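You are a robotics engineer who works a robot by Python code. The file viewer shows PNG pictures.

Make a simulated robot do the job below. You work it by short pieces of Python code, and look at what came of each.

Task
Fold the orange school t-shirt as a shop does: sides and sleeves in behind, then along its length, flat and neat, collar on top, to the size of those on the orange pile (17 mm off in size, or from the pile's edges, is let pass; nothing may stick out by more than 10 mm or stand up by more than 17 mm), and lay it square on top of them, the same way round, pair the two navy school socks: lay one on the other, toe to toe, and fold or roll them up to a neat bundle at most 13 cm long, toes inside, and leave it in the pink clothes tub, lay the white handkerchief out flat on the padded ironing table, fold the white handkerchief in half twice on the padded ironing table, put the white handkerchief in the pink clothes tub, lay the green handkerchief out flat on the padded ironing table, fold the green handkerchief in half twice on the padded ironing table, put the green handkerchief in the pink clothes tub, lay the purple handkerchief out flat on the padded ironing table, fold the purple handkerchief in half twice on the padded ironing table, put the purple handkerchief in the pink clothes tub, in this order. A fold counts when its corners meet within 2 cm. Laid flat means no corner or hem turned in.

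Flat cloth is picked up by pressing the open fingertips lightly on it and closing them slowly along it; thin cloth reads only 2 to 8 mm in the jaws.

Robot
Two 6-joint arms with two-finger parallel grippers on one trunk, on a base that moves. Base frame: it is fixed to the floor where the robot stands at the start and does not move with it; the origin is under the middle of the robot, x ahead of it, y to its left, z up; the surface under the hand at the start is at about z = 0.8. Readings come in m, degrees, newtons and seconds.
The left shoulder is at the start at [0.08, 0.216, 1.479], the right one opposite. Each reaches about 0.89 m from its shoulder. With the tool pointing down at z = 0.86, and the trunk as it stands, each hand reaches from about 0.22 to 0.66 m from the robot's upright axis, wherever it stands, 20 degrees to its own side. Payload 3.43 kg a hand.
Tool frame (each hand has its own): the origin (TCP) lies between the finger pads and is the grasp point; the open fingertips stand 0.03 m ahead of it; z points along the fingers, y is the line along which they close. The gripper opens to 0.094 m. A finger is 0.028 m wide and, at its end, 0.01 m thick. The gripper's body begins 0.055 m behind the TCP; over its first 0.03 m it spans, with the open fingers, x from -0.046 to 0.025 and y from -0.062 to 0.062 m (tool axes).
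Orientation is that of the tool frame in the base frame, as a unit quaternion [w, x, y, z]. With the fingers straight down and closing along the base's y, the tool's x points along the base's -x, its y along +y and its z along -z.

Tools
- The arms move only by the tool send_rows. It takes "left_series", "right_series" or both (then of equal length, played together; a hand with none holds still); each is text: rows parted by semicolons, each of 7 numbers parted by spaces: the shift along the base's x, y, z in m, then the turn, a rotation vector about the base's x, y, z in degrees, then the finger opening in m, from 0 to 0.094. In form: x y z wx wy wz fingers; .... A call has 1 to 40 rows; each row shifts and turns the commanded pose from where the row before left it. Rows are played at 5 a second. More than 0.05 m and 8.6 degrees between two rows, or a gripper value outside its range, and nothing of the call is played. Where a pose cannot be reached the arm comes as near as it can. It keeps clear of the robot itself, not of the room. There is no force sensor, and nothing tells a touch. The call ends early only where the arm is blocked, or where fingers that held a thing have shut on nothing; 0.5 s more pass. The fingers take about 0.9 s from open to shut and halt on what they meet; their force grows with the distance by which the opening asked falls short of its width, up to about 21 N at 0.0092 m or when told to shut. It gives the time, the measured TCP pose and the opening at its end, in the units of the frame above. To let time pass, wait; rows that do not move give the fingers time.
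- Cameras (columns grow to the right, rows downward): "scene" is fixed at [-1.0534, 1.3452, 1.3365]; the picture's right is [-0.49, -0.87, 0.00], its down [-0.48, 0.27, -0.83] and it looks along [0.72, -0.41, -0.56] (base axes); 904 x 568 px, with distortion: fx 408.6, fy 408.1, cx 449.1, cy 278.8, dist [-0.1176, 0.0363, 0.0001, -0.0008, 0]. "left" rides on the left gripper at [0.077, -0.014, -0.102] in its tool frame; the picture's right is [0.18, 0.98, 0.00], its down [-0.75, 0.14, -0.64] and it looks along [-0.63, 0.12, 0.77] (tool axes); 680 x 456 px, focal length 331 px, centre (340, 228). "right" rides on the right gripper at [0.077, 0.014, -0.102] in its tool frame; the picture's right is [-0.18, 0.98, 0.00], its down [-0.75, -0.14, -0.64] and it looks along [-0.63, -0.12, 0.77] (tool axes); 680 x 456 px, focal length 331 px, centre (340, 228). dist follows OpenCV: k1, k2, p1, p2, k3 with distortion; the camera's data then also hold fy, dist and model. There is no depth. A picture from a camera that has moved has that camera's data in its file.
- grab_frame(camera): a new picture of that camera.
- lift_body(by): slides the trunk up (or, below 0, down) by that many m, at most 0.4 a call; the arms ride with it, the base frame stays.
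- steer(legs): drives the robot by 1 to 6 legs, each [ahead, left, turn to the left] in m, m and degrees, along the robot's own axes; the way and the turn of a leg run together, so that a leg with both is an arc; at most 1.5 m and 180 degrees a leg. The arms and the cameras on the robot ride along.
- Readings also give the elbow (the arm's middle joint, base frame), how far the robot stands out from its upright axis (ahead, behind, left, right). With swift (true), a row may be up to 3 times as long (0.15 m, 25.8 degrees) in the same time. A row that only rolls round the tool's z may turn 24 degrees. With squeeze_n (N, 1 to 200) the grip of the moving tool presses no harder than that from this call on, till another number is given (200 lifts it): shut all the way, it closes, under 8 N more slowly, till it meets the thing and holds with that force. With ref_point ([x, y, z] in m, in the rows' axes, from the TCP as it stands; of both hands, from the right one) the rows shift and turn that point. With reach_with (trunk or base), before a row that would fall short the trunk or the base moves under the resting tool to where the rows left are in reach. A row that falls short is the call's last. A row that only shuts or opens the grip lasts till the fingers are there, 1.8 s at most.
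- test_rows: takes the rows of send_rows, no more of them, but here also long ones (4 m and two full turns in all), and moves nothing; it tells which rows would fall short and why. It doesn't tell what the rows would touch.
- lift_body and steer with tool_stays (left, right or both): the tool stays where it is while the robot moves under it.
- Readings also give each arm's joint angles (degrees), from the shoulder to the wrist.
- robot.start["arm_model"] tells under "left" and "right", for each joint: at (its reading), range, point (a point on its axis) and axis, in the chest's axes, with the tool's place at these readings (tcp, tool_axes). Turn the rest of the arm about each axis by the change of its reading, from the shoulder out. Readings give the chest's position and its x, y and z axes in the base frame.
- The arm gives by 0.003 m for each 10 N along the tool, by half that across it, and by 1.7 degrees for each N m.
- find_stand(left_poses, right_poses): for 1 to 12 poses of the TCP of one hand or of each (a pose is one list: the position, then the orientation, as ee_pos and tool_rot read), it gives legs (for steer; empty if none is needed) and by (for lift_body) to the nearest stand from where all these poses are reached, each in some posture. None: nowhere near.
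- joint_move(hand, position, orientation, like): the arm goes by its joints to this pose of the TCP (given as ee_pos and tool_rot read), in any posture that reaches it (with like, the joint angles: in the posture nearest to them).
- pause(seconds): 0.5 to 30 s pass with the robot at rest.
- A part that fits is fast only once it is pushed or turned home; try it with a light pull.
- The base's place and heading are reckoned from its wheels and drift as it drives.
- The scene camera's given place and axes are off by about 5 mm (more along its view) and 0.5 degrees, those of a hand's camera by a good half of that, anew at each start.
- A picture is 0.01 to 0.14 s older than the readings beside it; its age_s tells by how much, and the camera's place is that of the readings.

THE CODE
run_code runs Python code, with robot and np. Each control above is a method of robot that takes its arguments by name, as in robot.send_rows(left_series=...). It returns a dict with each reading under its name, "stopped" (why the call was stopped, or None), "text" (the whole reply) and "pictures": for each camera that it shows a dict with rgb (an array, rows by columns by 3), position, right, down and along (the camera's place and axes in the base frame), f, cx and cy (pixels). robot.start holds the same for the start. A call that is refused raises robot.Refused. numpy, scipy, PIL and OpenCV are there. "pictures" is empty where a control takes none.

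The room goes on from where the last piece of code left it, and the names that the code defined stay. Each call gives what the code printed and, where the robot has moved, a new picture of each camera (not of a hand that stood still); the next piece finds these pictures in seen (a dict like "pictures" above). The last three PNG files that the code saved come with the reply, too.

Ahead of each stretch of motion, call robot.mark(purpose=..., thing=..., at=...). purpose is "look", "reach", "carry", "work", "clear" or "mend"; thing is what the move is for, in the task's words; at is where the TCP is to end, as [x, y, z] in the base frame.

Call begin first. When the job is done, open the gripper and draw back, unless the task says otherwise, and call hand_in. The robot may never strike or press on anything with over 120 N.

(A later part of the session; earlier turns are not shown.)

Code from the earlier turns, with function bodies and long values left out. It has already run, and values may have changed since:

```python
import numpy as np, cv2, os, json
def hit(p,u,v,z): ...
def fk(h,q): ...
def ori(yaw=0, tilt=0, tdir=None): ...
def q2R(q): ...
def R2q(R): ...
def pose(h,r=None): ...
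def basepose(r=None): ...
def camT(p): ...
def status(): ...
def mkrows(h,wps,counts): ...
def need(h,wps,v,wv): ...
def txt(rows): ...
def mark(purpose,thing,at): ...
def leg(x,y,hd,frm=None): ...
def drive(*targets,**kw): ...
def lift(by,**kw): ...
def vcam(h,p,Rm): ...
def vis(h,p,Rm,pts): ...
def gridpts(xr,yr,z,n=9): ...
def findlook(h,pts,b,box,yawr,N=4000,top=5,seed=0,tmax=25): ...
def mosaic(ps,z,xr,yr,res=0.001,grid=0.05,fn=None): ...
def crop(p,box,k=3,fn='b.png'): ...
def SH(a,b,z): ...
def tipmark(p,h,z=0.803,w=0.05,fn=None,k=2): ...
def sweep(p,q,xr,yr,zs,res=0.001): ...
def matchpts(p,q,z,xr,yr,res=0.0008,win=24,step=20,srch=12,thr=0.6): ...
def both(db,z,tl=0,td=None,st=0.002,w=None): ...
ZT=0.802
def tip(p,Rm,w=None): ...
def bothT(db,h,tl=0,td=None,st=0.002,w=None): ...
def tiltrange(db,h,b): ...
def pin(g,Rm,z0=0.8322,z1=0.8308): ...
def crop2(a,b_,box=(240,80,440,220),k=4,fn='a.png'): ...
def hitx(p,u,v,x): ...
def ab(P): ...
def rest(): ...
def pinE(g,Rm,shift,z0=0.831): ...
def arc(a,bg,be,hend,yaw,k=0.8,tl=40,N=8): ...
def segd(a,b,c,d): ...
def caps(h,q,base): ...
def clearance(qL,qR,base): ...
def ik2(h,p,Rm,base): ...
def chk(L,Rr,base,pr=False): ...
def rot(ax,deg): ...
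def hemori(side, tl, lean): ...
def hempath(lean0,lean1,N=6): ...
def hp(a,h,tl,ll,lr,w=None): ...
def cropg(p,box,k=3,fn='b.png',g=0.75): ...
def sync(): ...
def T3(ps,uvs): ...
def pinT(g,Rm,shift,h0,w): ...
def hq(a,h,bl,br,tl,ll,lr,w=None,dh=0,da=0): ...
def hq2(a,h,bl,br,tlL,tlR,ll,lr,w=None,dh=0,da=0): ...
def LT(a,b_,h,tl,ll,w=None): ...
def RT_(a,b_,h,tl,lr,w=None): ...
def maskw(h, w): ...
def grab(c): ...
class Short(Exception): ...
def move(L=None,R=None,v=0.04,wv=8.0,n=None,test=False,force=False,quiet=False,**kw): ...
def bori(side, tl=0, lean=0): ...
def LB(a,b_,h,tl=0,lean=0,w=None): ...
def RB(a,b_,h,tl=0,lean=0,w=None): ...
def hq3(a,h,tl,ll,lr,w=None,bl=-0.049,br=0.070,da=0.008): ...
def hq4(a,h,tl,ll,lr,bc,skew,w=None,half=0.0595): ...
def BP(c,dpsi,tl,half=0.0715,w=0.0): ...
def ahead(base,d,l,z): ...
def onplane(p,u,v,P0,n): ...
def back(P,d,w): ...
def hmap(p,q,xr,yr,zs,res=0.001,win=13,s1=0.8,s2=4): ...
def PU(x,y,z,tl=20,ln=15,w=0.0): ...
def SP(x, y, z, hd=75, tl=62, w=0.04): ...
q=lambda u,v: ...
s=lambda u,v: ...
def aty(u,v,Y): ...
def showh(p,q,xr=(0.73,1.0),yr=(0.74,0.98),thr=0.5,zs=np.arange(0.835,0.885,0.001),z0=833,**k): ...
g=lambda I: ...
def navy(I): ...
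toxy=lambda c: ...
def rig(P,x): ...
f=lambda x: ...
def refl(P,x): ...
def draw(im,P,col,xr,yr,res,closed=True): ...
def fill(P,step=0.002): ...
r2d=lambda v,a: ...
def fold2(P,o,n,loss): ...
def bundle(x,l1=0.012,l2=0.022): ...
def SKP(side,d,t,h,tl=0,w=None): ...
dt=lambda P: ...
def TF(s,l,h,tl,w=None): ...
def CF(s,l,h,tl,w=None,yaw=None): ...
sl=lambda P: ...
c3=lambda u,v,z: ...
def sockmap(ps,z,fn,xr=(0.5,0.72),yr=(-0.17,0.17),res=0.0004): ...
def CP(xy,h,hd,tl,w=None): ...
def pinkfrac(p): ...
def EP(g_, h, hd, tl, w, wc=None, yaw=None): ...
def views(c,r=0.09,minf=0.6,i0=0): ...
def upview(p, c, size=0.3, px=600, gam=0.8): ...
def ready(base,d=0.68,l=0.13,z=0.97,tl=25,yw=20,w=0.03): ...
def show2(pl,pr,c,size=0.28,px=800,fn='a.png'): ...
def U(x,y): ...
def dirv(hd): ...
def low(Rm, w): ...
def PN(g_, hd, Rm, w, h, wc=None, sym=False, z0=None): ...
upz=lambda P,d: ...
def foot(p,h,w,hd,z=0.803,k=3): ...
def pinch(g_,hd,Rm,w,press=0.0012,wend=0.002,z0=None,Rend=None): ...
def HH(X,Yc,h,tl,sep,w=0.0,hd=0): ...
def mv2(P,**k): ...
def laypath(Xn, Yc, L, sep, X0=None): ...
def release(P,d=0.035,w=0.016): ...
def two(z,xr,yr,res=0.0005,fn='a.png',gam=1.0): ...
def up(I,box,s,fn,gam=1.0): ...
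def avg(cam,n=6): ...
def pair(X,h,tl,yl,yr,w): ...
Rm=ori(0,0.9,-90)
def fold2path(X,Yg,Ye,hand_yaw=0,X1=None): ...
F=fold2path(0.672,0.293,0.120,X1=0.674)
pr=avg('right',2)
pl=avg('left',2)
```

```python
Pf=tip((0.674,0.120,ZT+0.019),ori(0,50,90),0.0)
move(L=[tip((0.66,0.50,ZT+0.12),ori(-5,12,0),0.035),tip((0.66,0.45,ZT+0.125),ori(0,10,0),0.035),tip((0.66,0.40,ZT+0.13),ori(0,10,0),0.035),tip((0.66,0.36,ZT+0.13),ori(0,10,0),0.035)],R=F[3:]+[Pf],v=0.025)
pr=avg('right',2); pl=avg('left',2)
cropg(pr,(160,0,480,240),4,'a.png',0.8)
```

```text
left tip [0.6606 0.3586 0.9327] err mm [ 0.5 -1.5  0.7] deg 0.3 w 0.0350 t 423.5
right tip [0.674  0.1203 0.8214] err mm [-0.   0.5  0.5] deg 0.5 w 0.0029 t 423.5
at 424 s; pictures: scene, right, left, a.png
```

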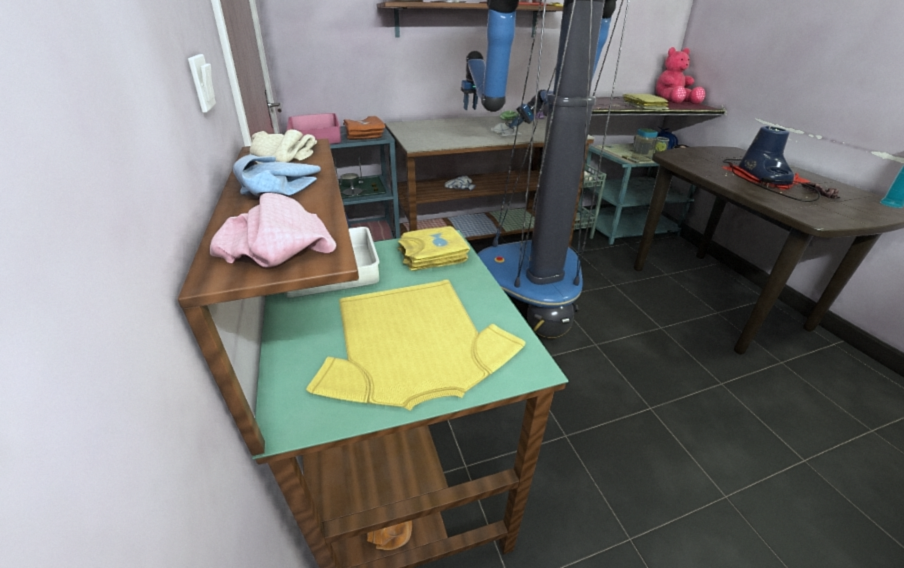

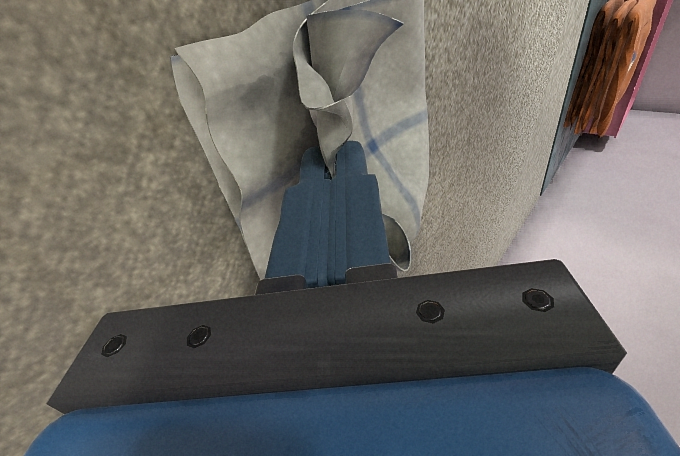

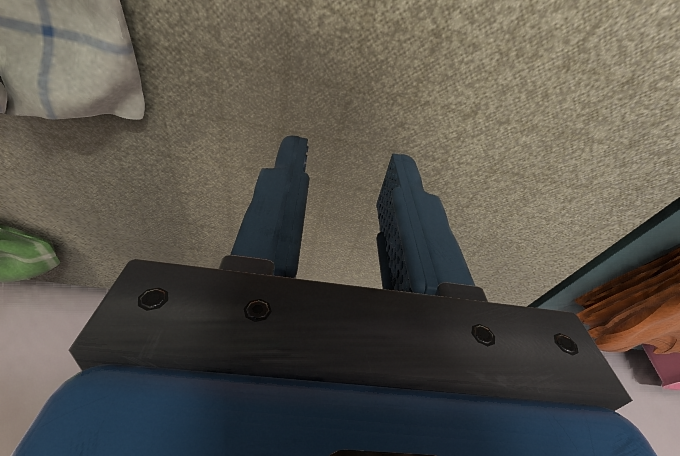

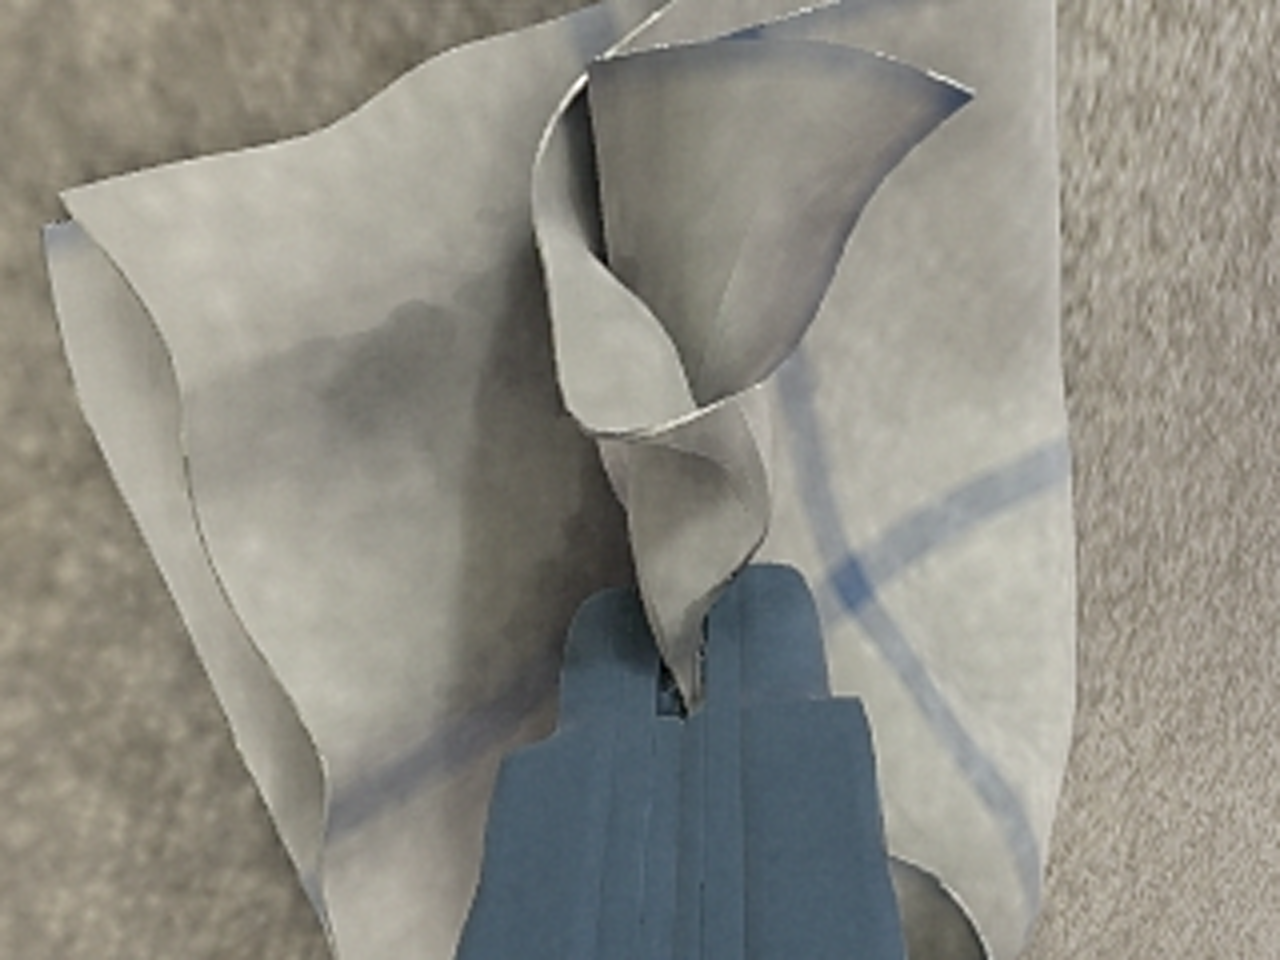

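```python
print(hit(pl,143,115,0.812),hit(pl,122,10,0.812),hit(pr,171,57,0.803),hit(pr,176,48,0.808))
Rw=[back(Pf,0.004,0.016),back(Pf,0.055,0.022),tip((0.67,0.05,ZT+0.11),ori(0,25,90),0.022)]
mark('clear','white handkerchief',Rw[-1][0])
move(R=Rw,n=[2,4,3])
pr=avg('right',3); pl=avg('left',3)
cropg(pr,(200,0,560,270),3,'a.png',0.8)
two(0.808,(0.56,0.80),(0.02,0.26),0.0003,'two.png',1.0)
```

```text
[0.7335 0.2072 0.812 ] [0.6576 0.2139 0.812 ] [0.6122 0.0776 0.803 ] [0.6098 0.0781 0.808 ]
right tip [0.6699 0.0513 0.9126] err mm [-0.1  1.3  0.6] deg 0.2 w 0.0210 t 426.0
at 426 s; pictures: scene, right, a.png, two.png
```

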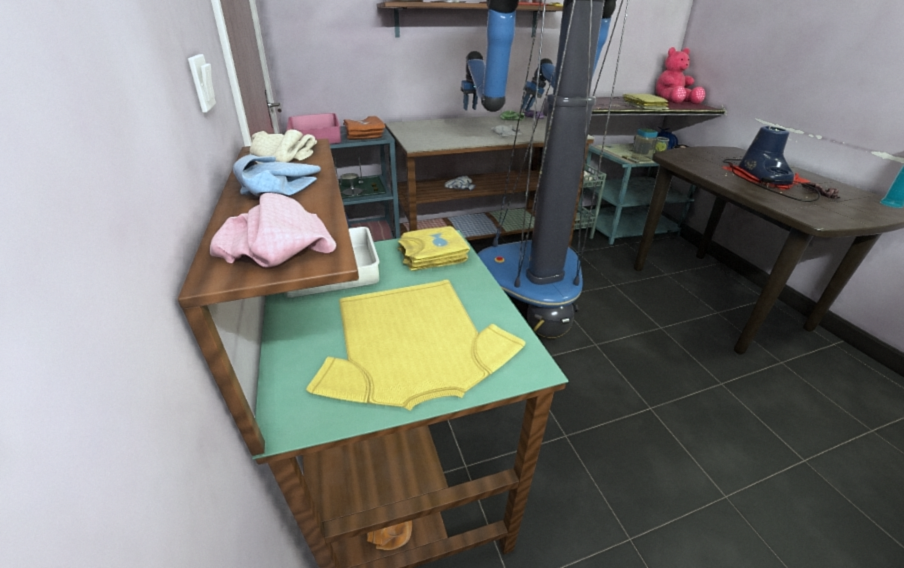

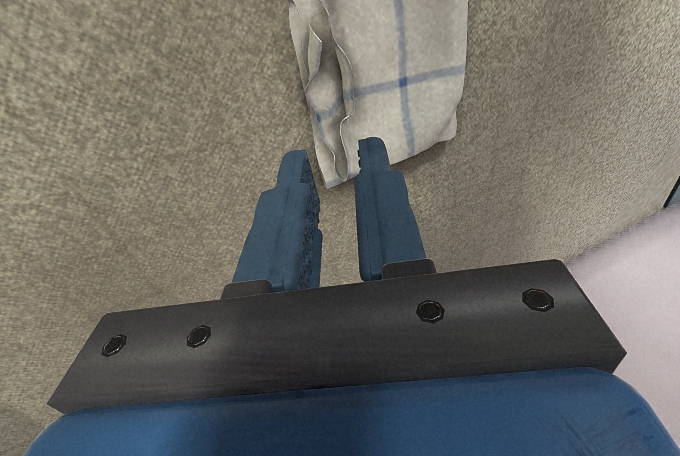

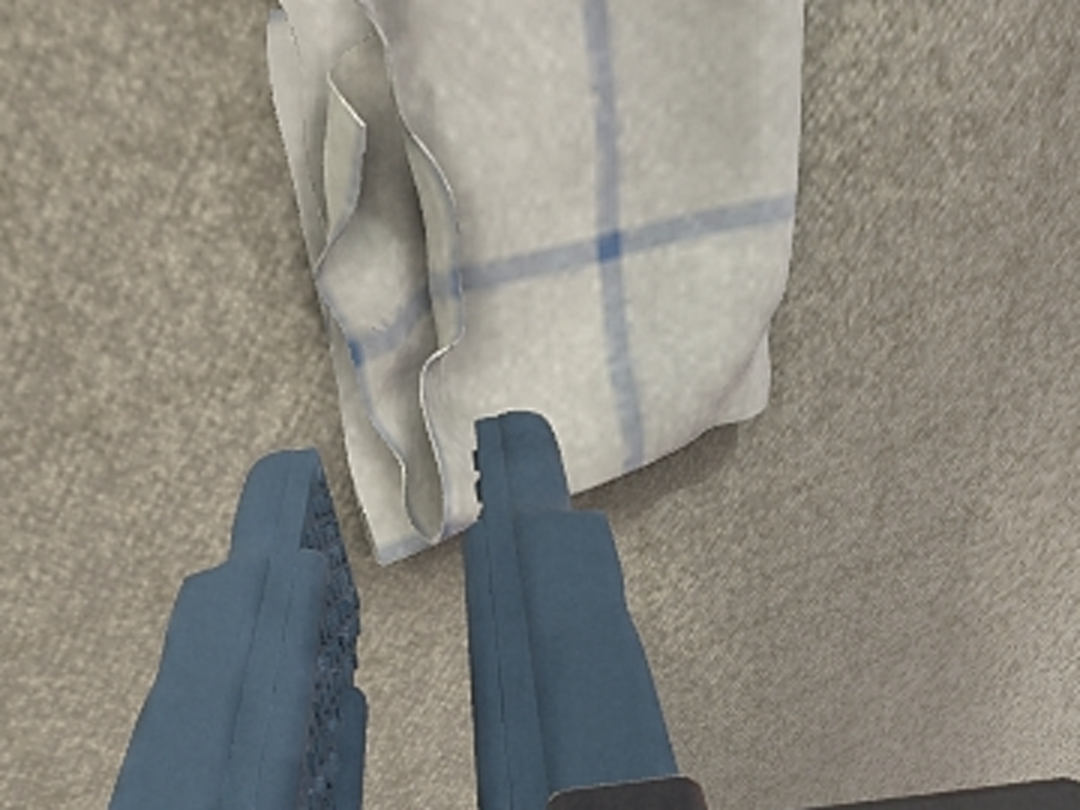

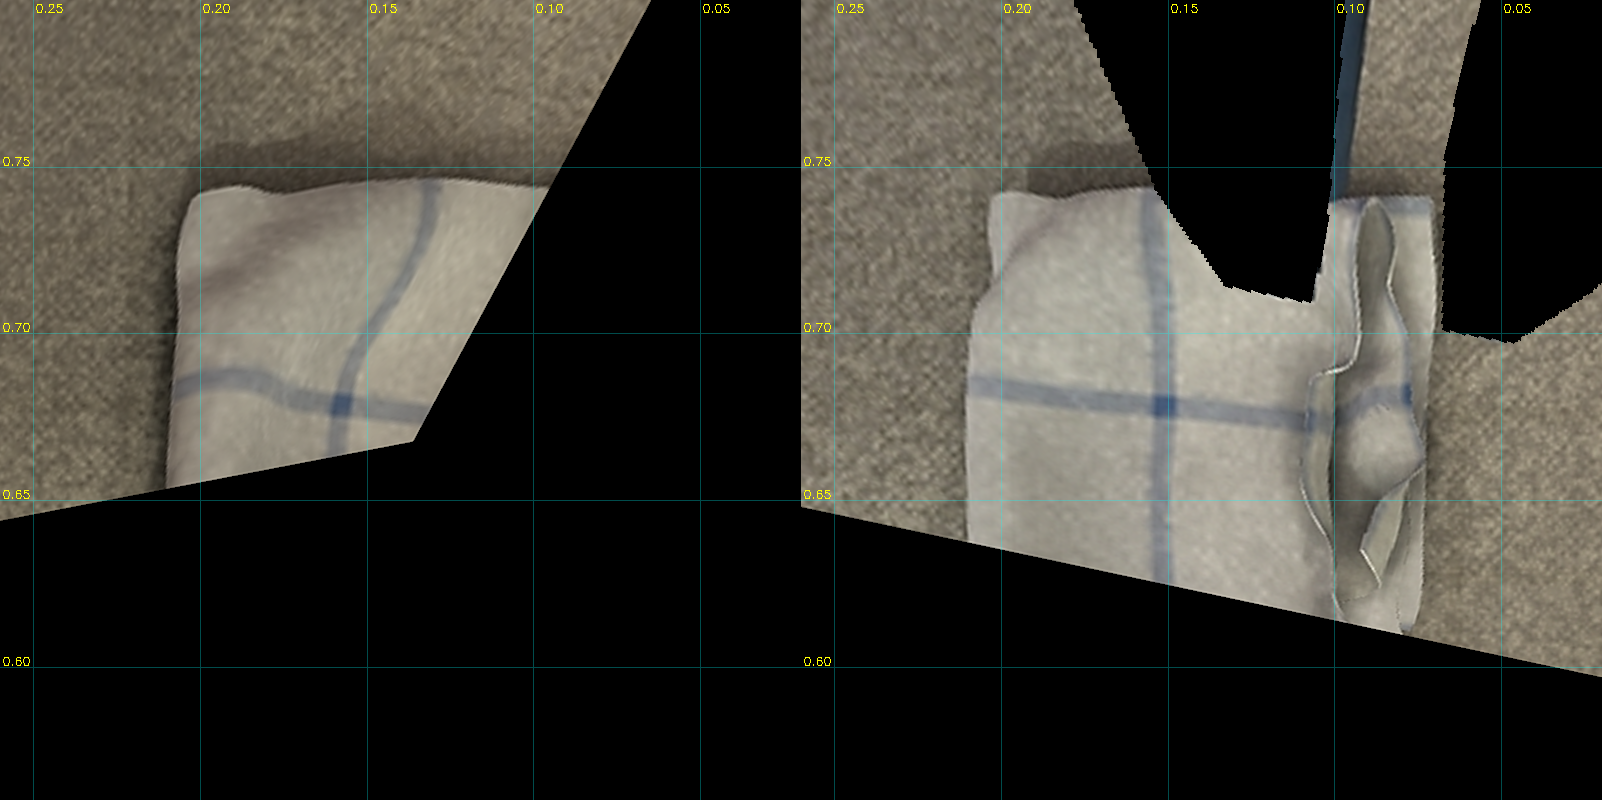

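```python
Rw=[tip((0.625,0.125,ZT+0.075),ori(0,6,0),0.02)]
mark('reach','white handkerchief: smooth the corners',Rw[-1][0])
pr1=pr
move(R=Rw)
pr=avg('right',3)
cropg(pr,(140,0,460,240),4,'a.png',0.8)
mosaic([pr],0.808,(0.56,0.78),(0.02,0.24),0.00025,0.02,'b.png')
```

```text
right tip [0.625  0.1261 0.8772] err mm [0.  1.4 0.2] deg 0.6 w 0.0210 t 427.4
at 427 s; pictures: scene, right, a.png, b.png
```

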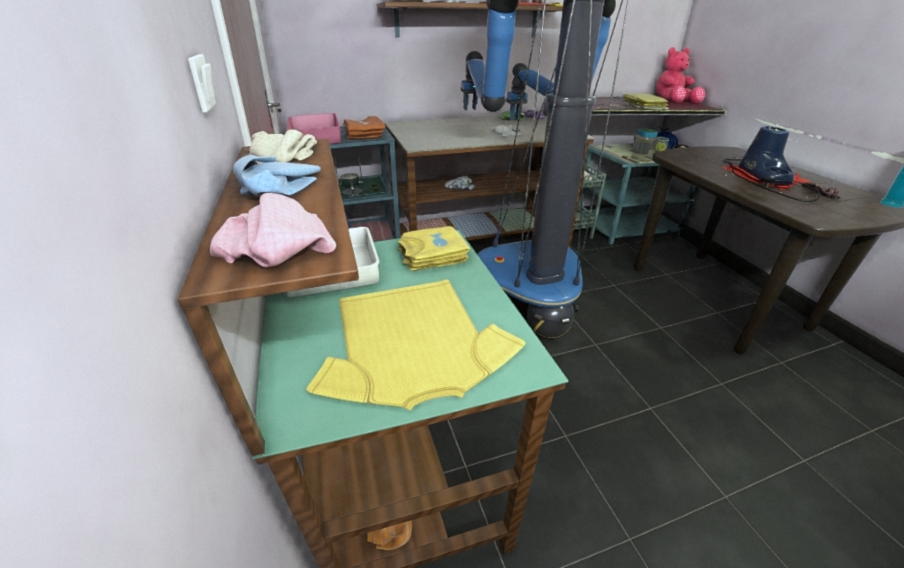

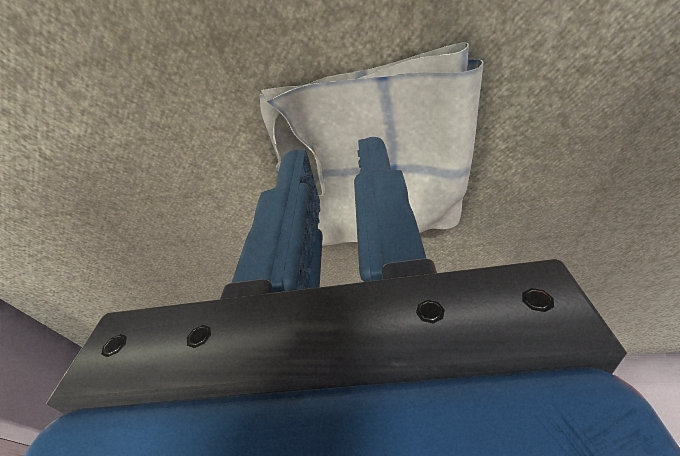

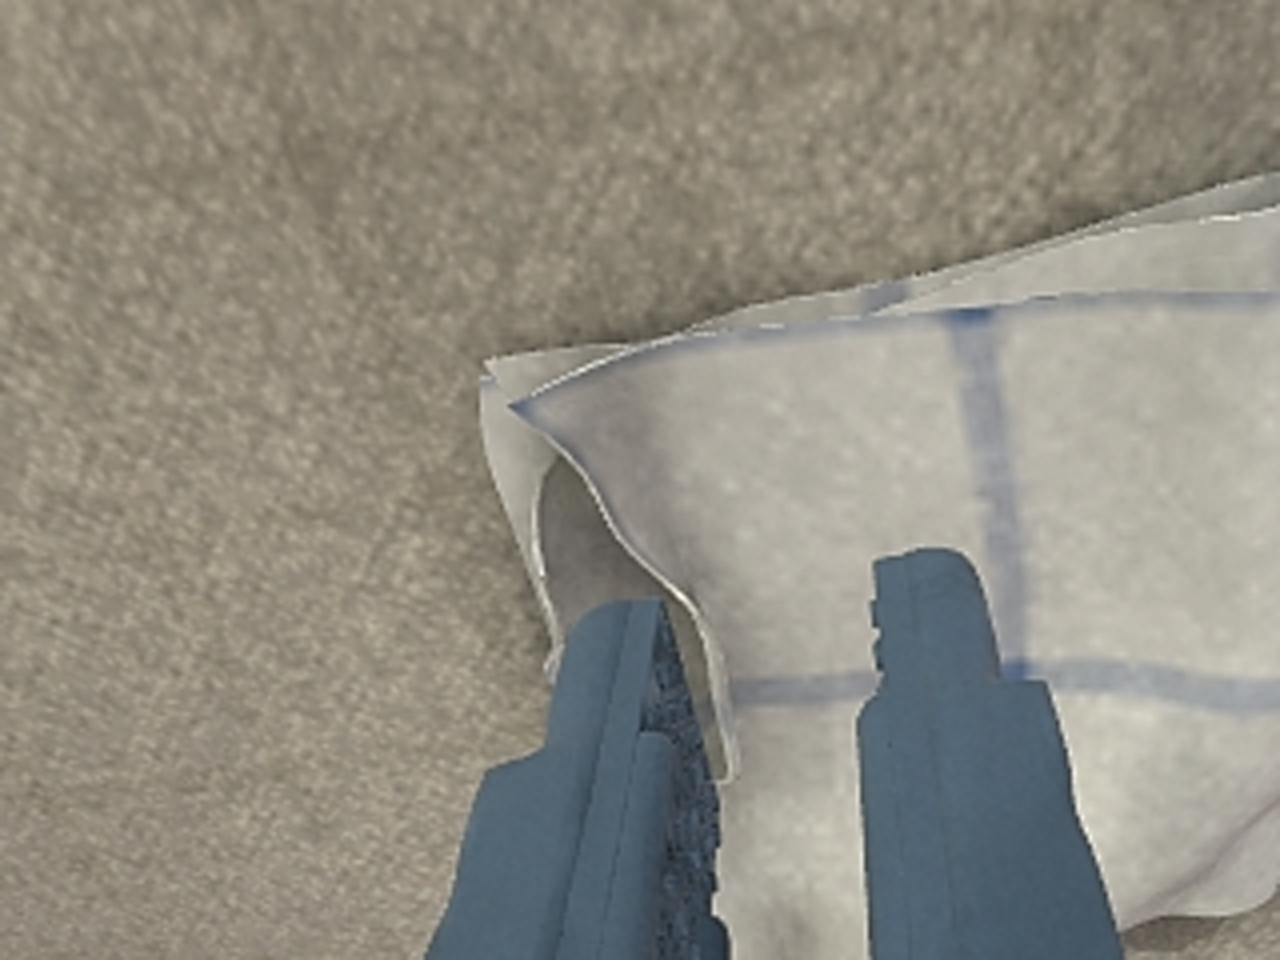

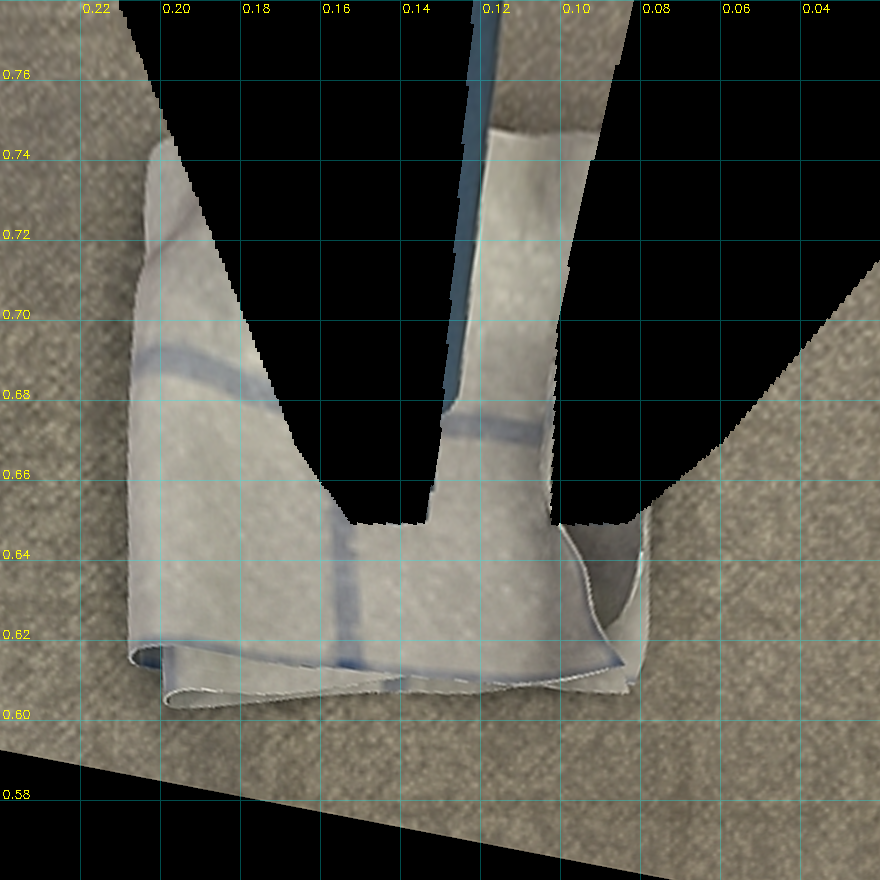

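```python
Rv=ori(0,0)
def T_(x,y,h,R_=Rv,w=0.0): return tip((x,y,ZT+h),R_,w)
Rw=[T_(0.672,0.128,0.032),T_(0.672,0.113,0.014),T_(0.672,0.097,0.002),T_(0.672,0.097,0.002),T_(0.668,0.099,0.026),T_(0.633,0.120,0.030),T_(0.631,0.108,0.015),T_(0.630,0.093,0.0015),T_(0.630,0.093,0.0015),T_(0.630,0.093,0.022),T_(0.635,0.06,0.085,ori(0,8,0),0.03)]
mark('work','white handkerchief: smooth the corners',Rw[7][0])
move(R=Rw,n=[2,1,2,1,1,2,1,2,2,1,2])
pr1=pr; pr=avg('right',3); pl=avg('left',3)
cropg(pr,(240,0,560,240),4,'a.png',0.8)
two(0.807,(0.56,0.80),(0.02,0.26),0.0003,'two.png',1.0)
```

```text
right tip [0.6355 0.061  0.8871] err mm [0.4 1.3 0.1] deg 0.6 w 0.0301 t 431.3
at 431 s; pictures: scene, right, a.png, two.png
```

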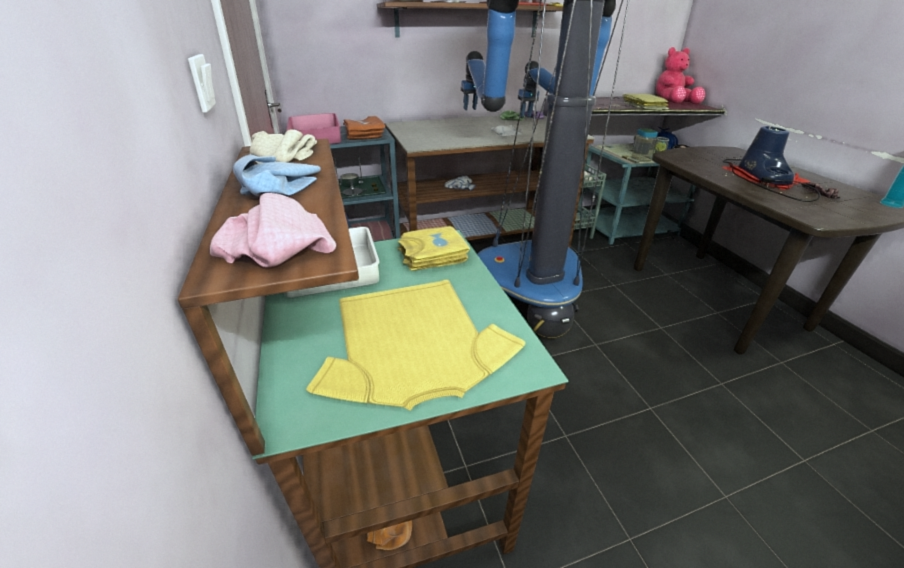

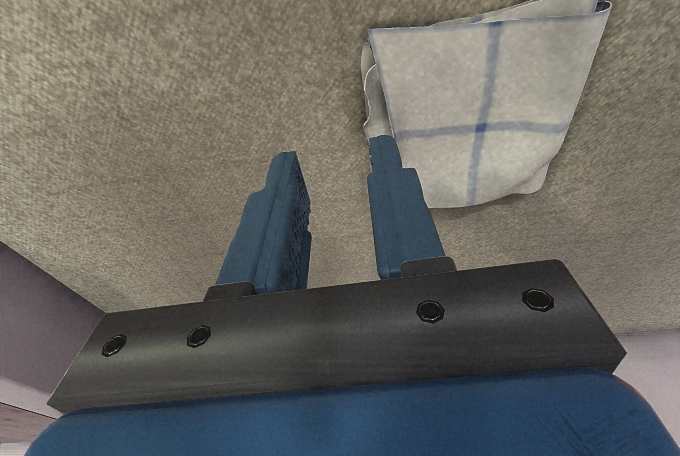

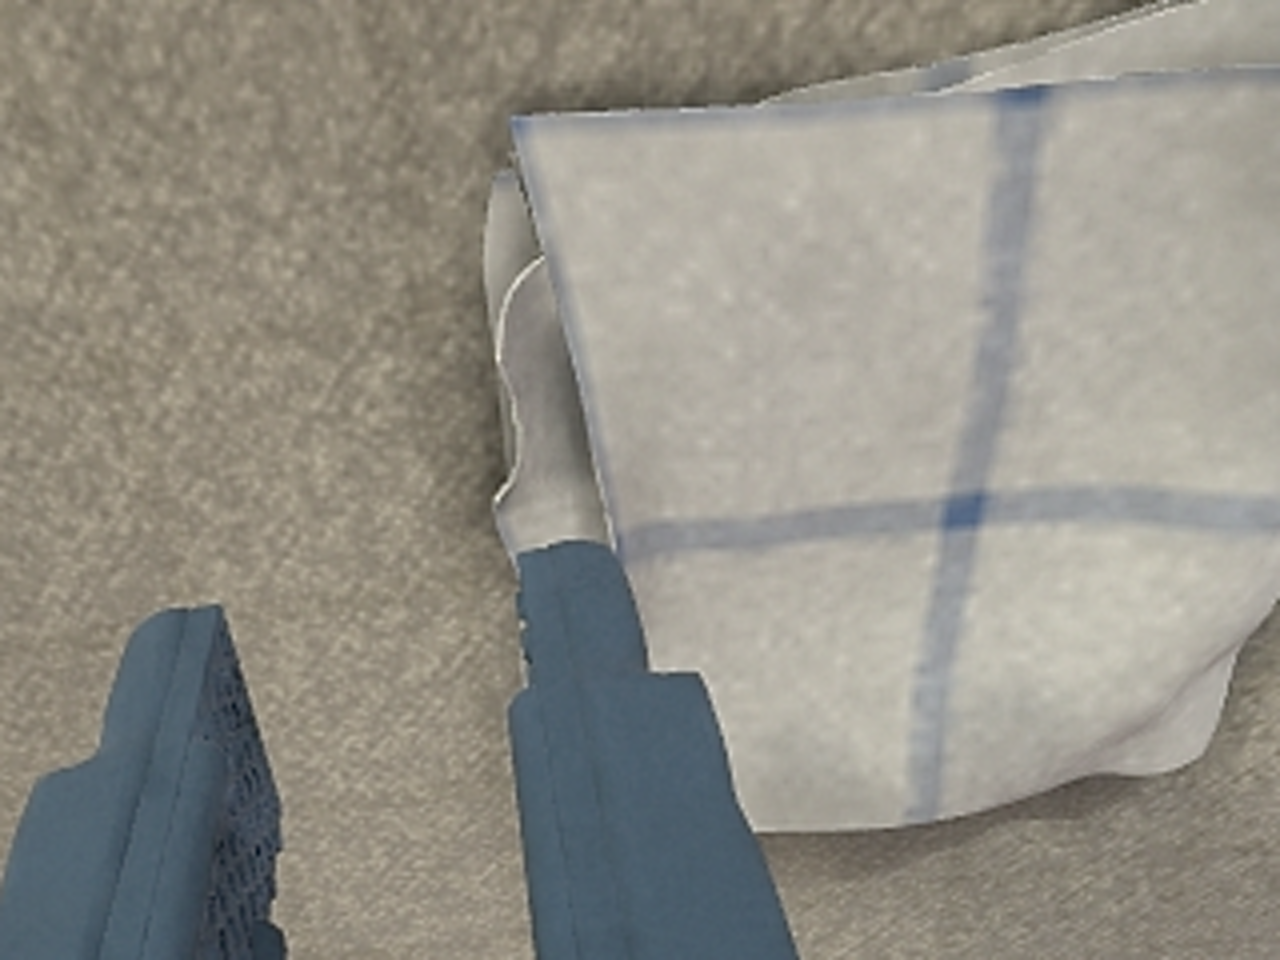

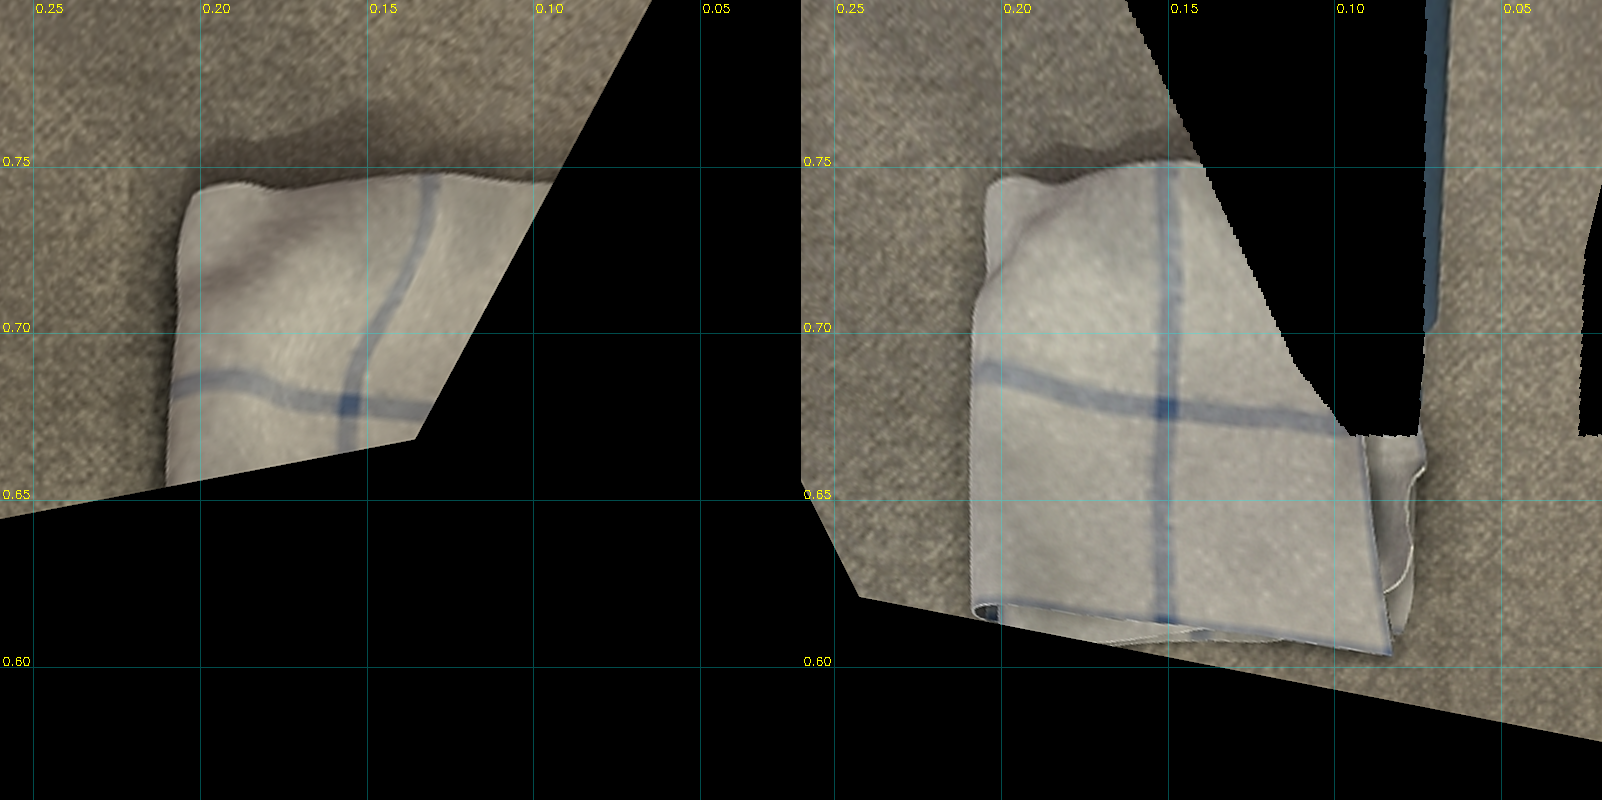

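```python
pr=avg('right',8)
cropg(pr,(345,15,415,150),8,'a.png',0.9)
cropg(pr1,(250,75,330,185),8,'b.png',0.9)
print(pr['position'],pr1['position'])
```

```text
[0.5412 0.0767 1.0059] [0.5351 0.1418 0.9994]
at 431 s; pictures: a.png, b.png
```

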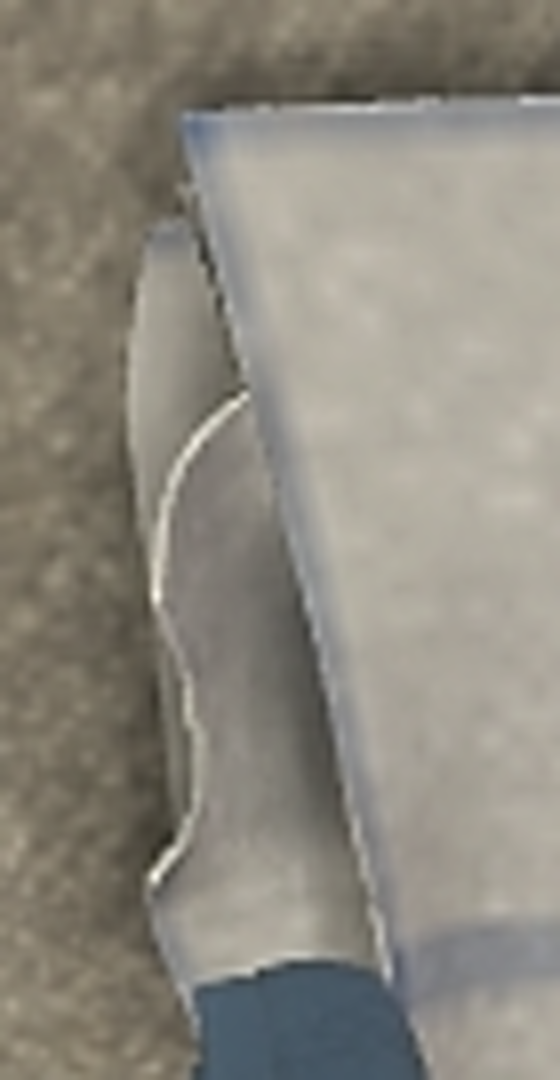

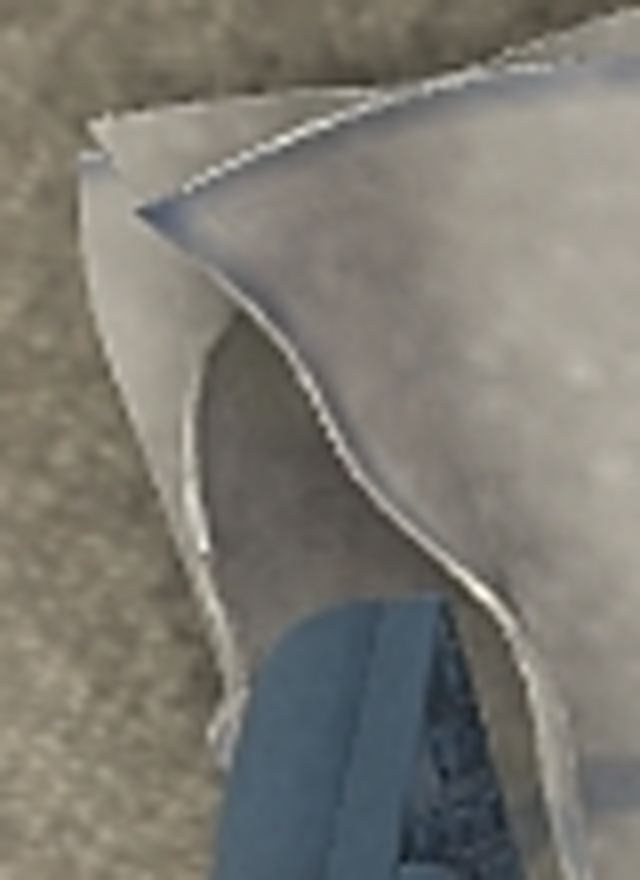

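```python
Rw=[T_(0.652,0.093,0.032),T_(0.650,0.089,0.011),T_(0.632,0.072,0.008),T_(0.624,0.069,0.0006),T_(0.624,0.069,0.0006),T_(0.624,0.069,0.022),T_(0.64,0.045,0.075,ori(0,8,0),0.04)]
mark('work','white handkerchief: smooth the corners',Rw[3][0])
move(R=Rw,n=[3,1,3,2,2,1,2])
pr1=pr; pr=avg('right',6)
cropg(pr,(320,0,460,160),6,'a.png',0.9)
mosaic([pr],0.807,(0.58,0.70),(0.03,0.15),0.00015,0.01,'b.png')
```

```text
right tip [0.6409 0.0464 0.8772] err mm [1.  1.5 0.2] deg 0.5 w 0.0400 t 434.7
at 435 s; pictures: scene, right, a.png, b.png
```

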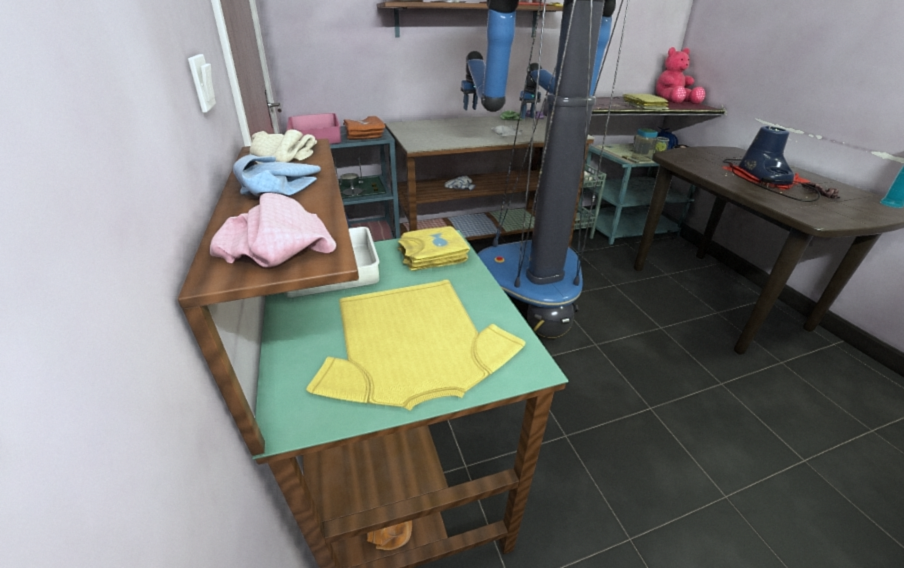

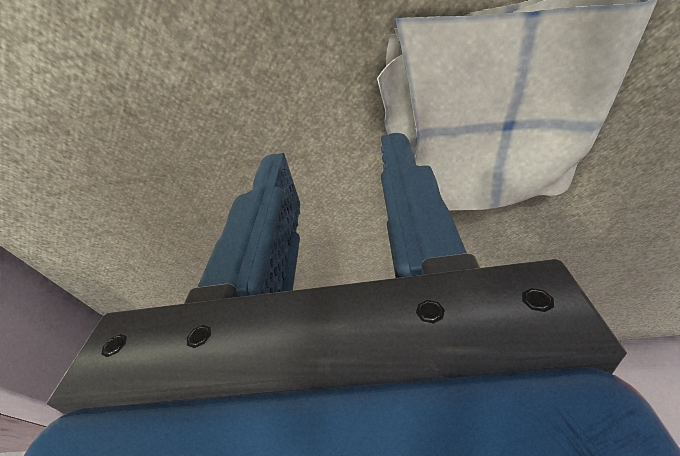

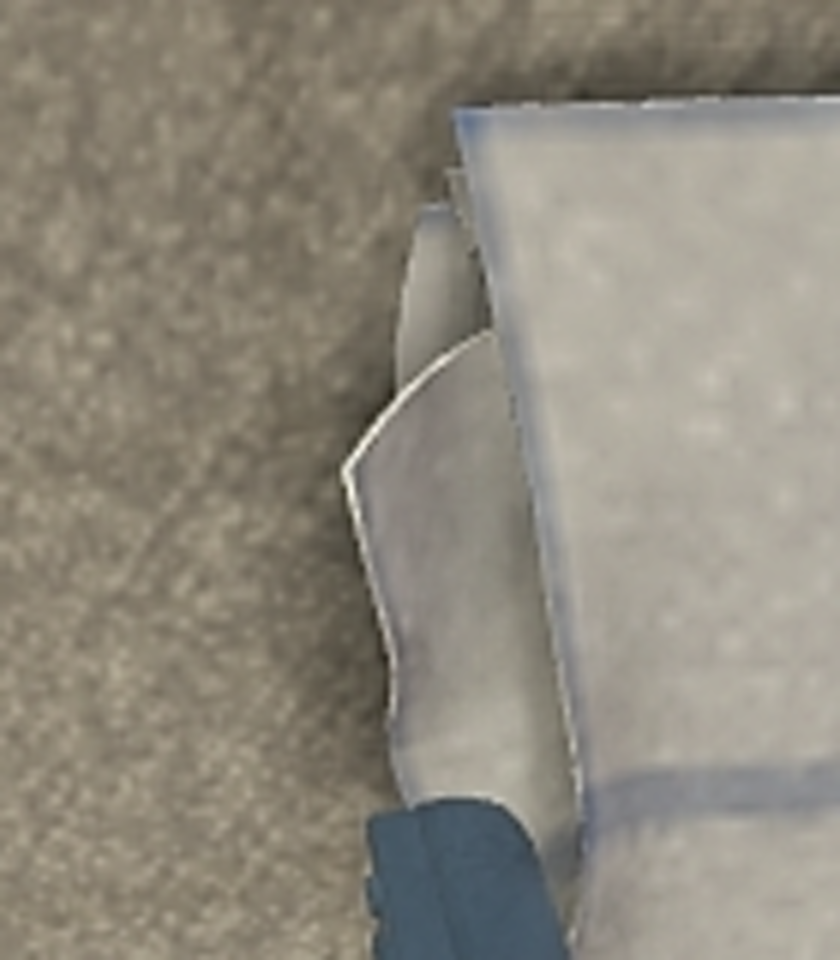

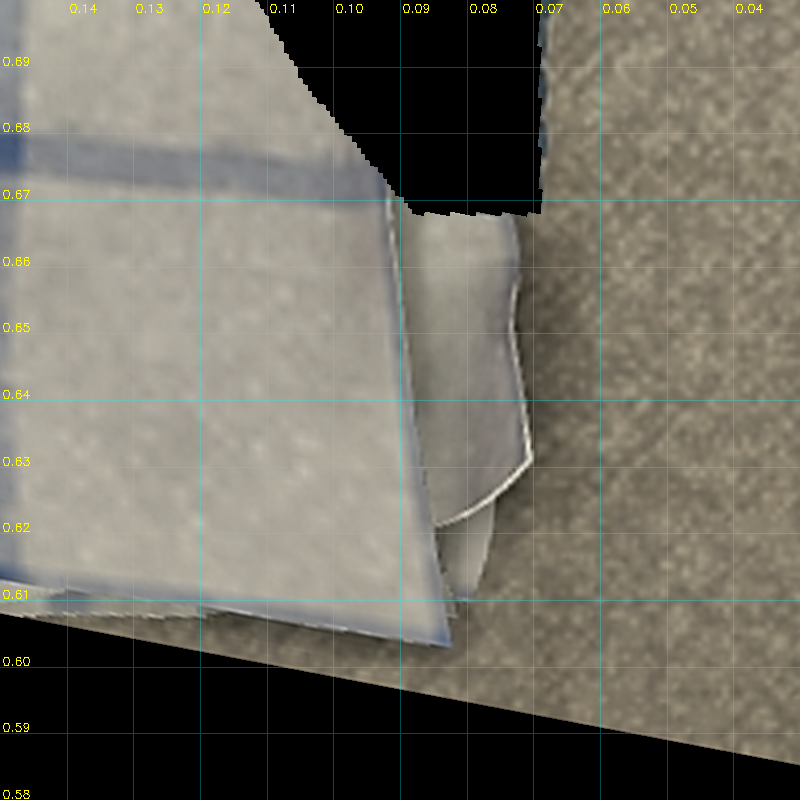

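```python
Rw=[T_(0.646,0.083,0.028),T_(0.643,0.079,0.011),T_(0.637,0.064,0.005),T_(0.635,0.063,-0.0008),T_(0.613,0.066,-0.0008),T_(0.613,0.066,-0.0008),T_(0.613,0.066,0.02),T_(0.635,0.07,0.07,ori(0,7,0),0.035)]
mark('mend','white handkerchief: bring the corners together',Rw[4][0])
move(R=Rw,n=[3,1,2,1,4,1,1,2])
pr1=pr; pr=avg('right',6)
cropg(pr,(270,0,410,160),6,'a.png',0.9)
mosaic([pr],0.807,(0.58,0.70),(0.03,0.15),0.00015,0.01,'b.png')
```

```text
right tip [0.6356 0.0707 0.8726] err mm [0.8 0.9 0.6] deg 0.5 w 0.0350 t 438.2
at 438 s; pictures: scene, right, a.png, b.png
```

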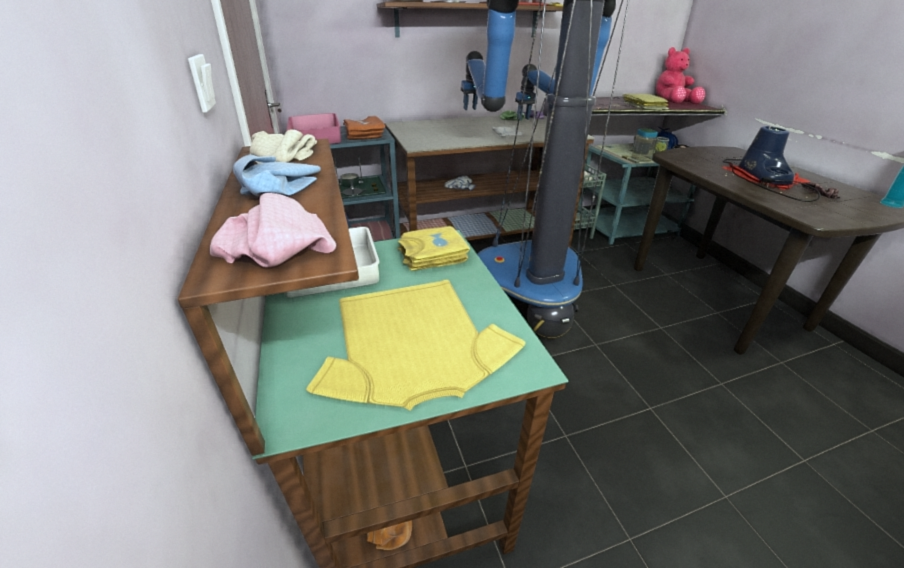

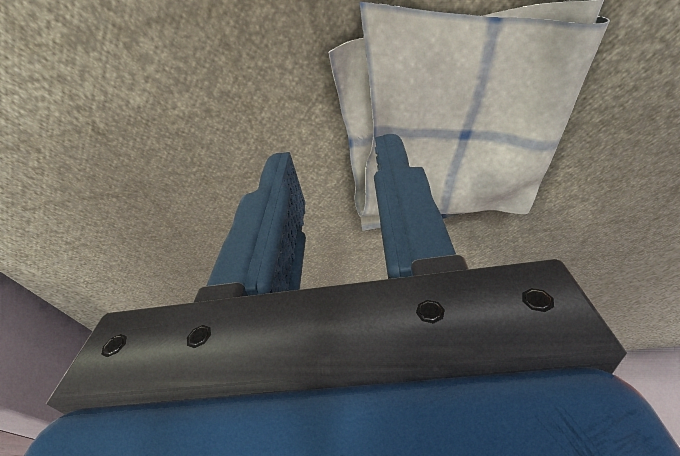

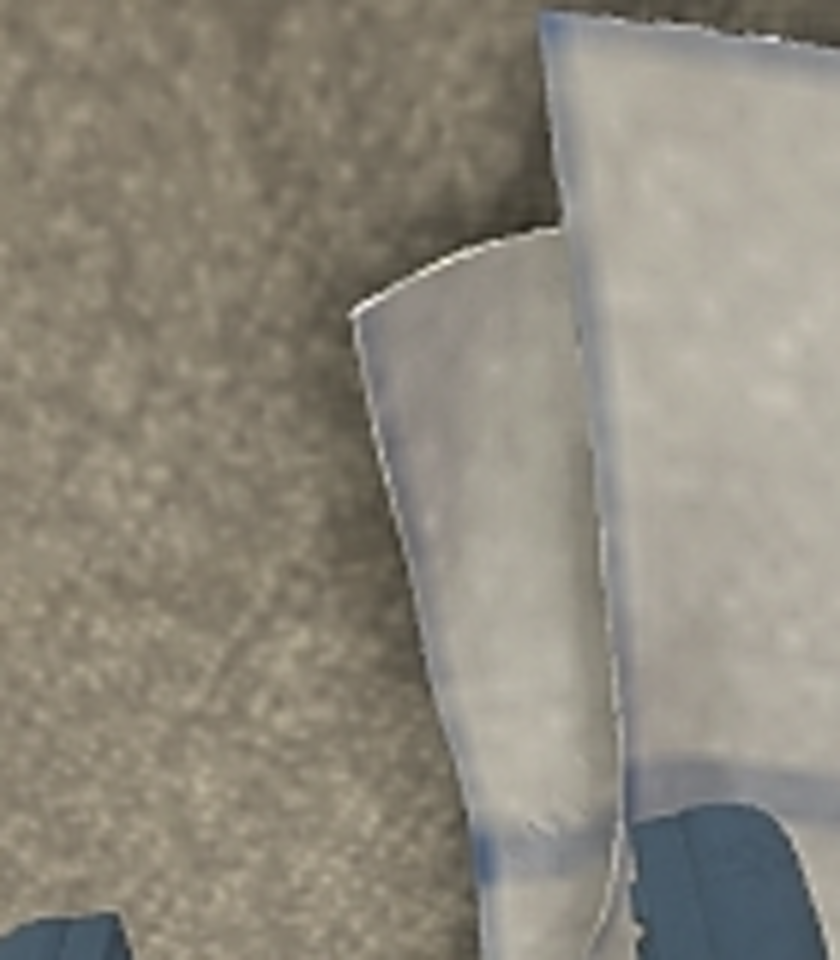

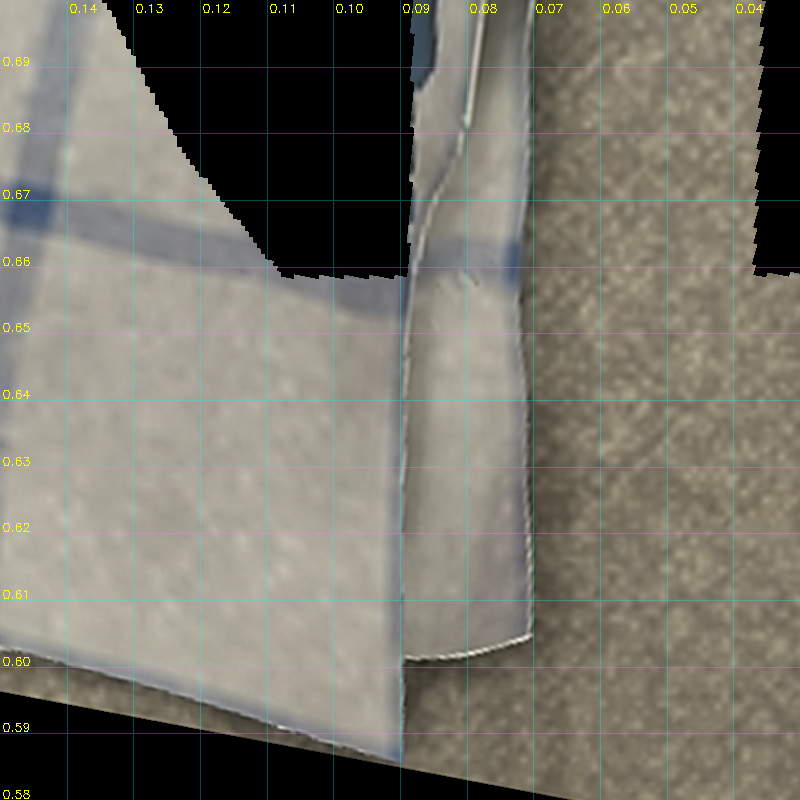

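```python
mosaic([pr],0.807,(0.57,0.77),(0.03,0.23),0.00025,0.02,'c.png')
Rw=[T_(0.606,0.113,0.022),T_(0.606,0.113,0.003),T_(0.626,0.102,0.003),T_(0.626,0.102,0.02),T_(0.635,0.05,0.075,ori(0,7,0),0.035)]
mark('mend','white handkerchief: bring the corners together',Rw[2][0])
move(R=Rw,n=[3,2,4,1,2])
pr1=pr; pr=avg('right',6)
cropg(pr,(320,0,460,160),6,'a.png',0.9)
mosaic([pr],0.807,(0.57,0.77),(0.03,0.23),0.00025,0.02,'b.png')
```

```text
right tip [0.635  0.0502 0.8769] err mm [ 0.2  0.3 -0.1] deg 0.3 w 0.0350 t 441.0
at 441 s; pictures: scene, right, c.png, a.png, b.png
```

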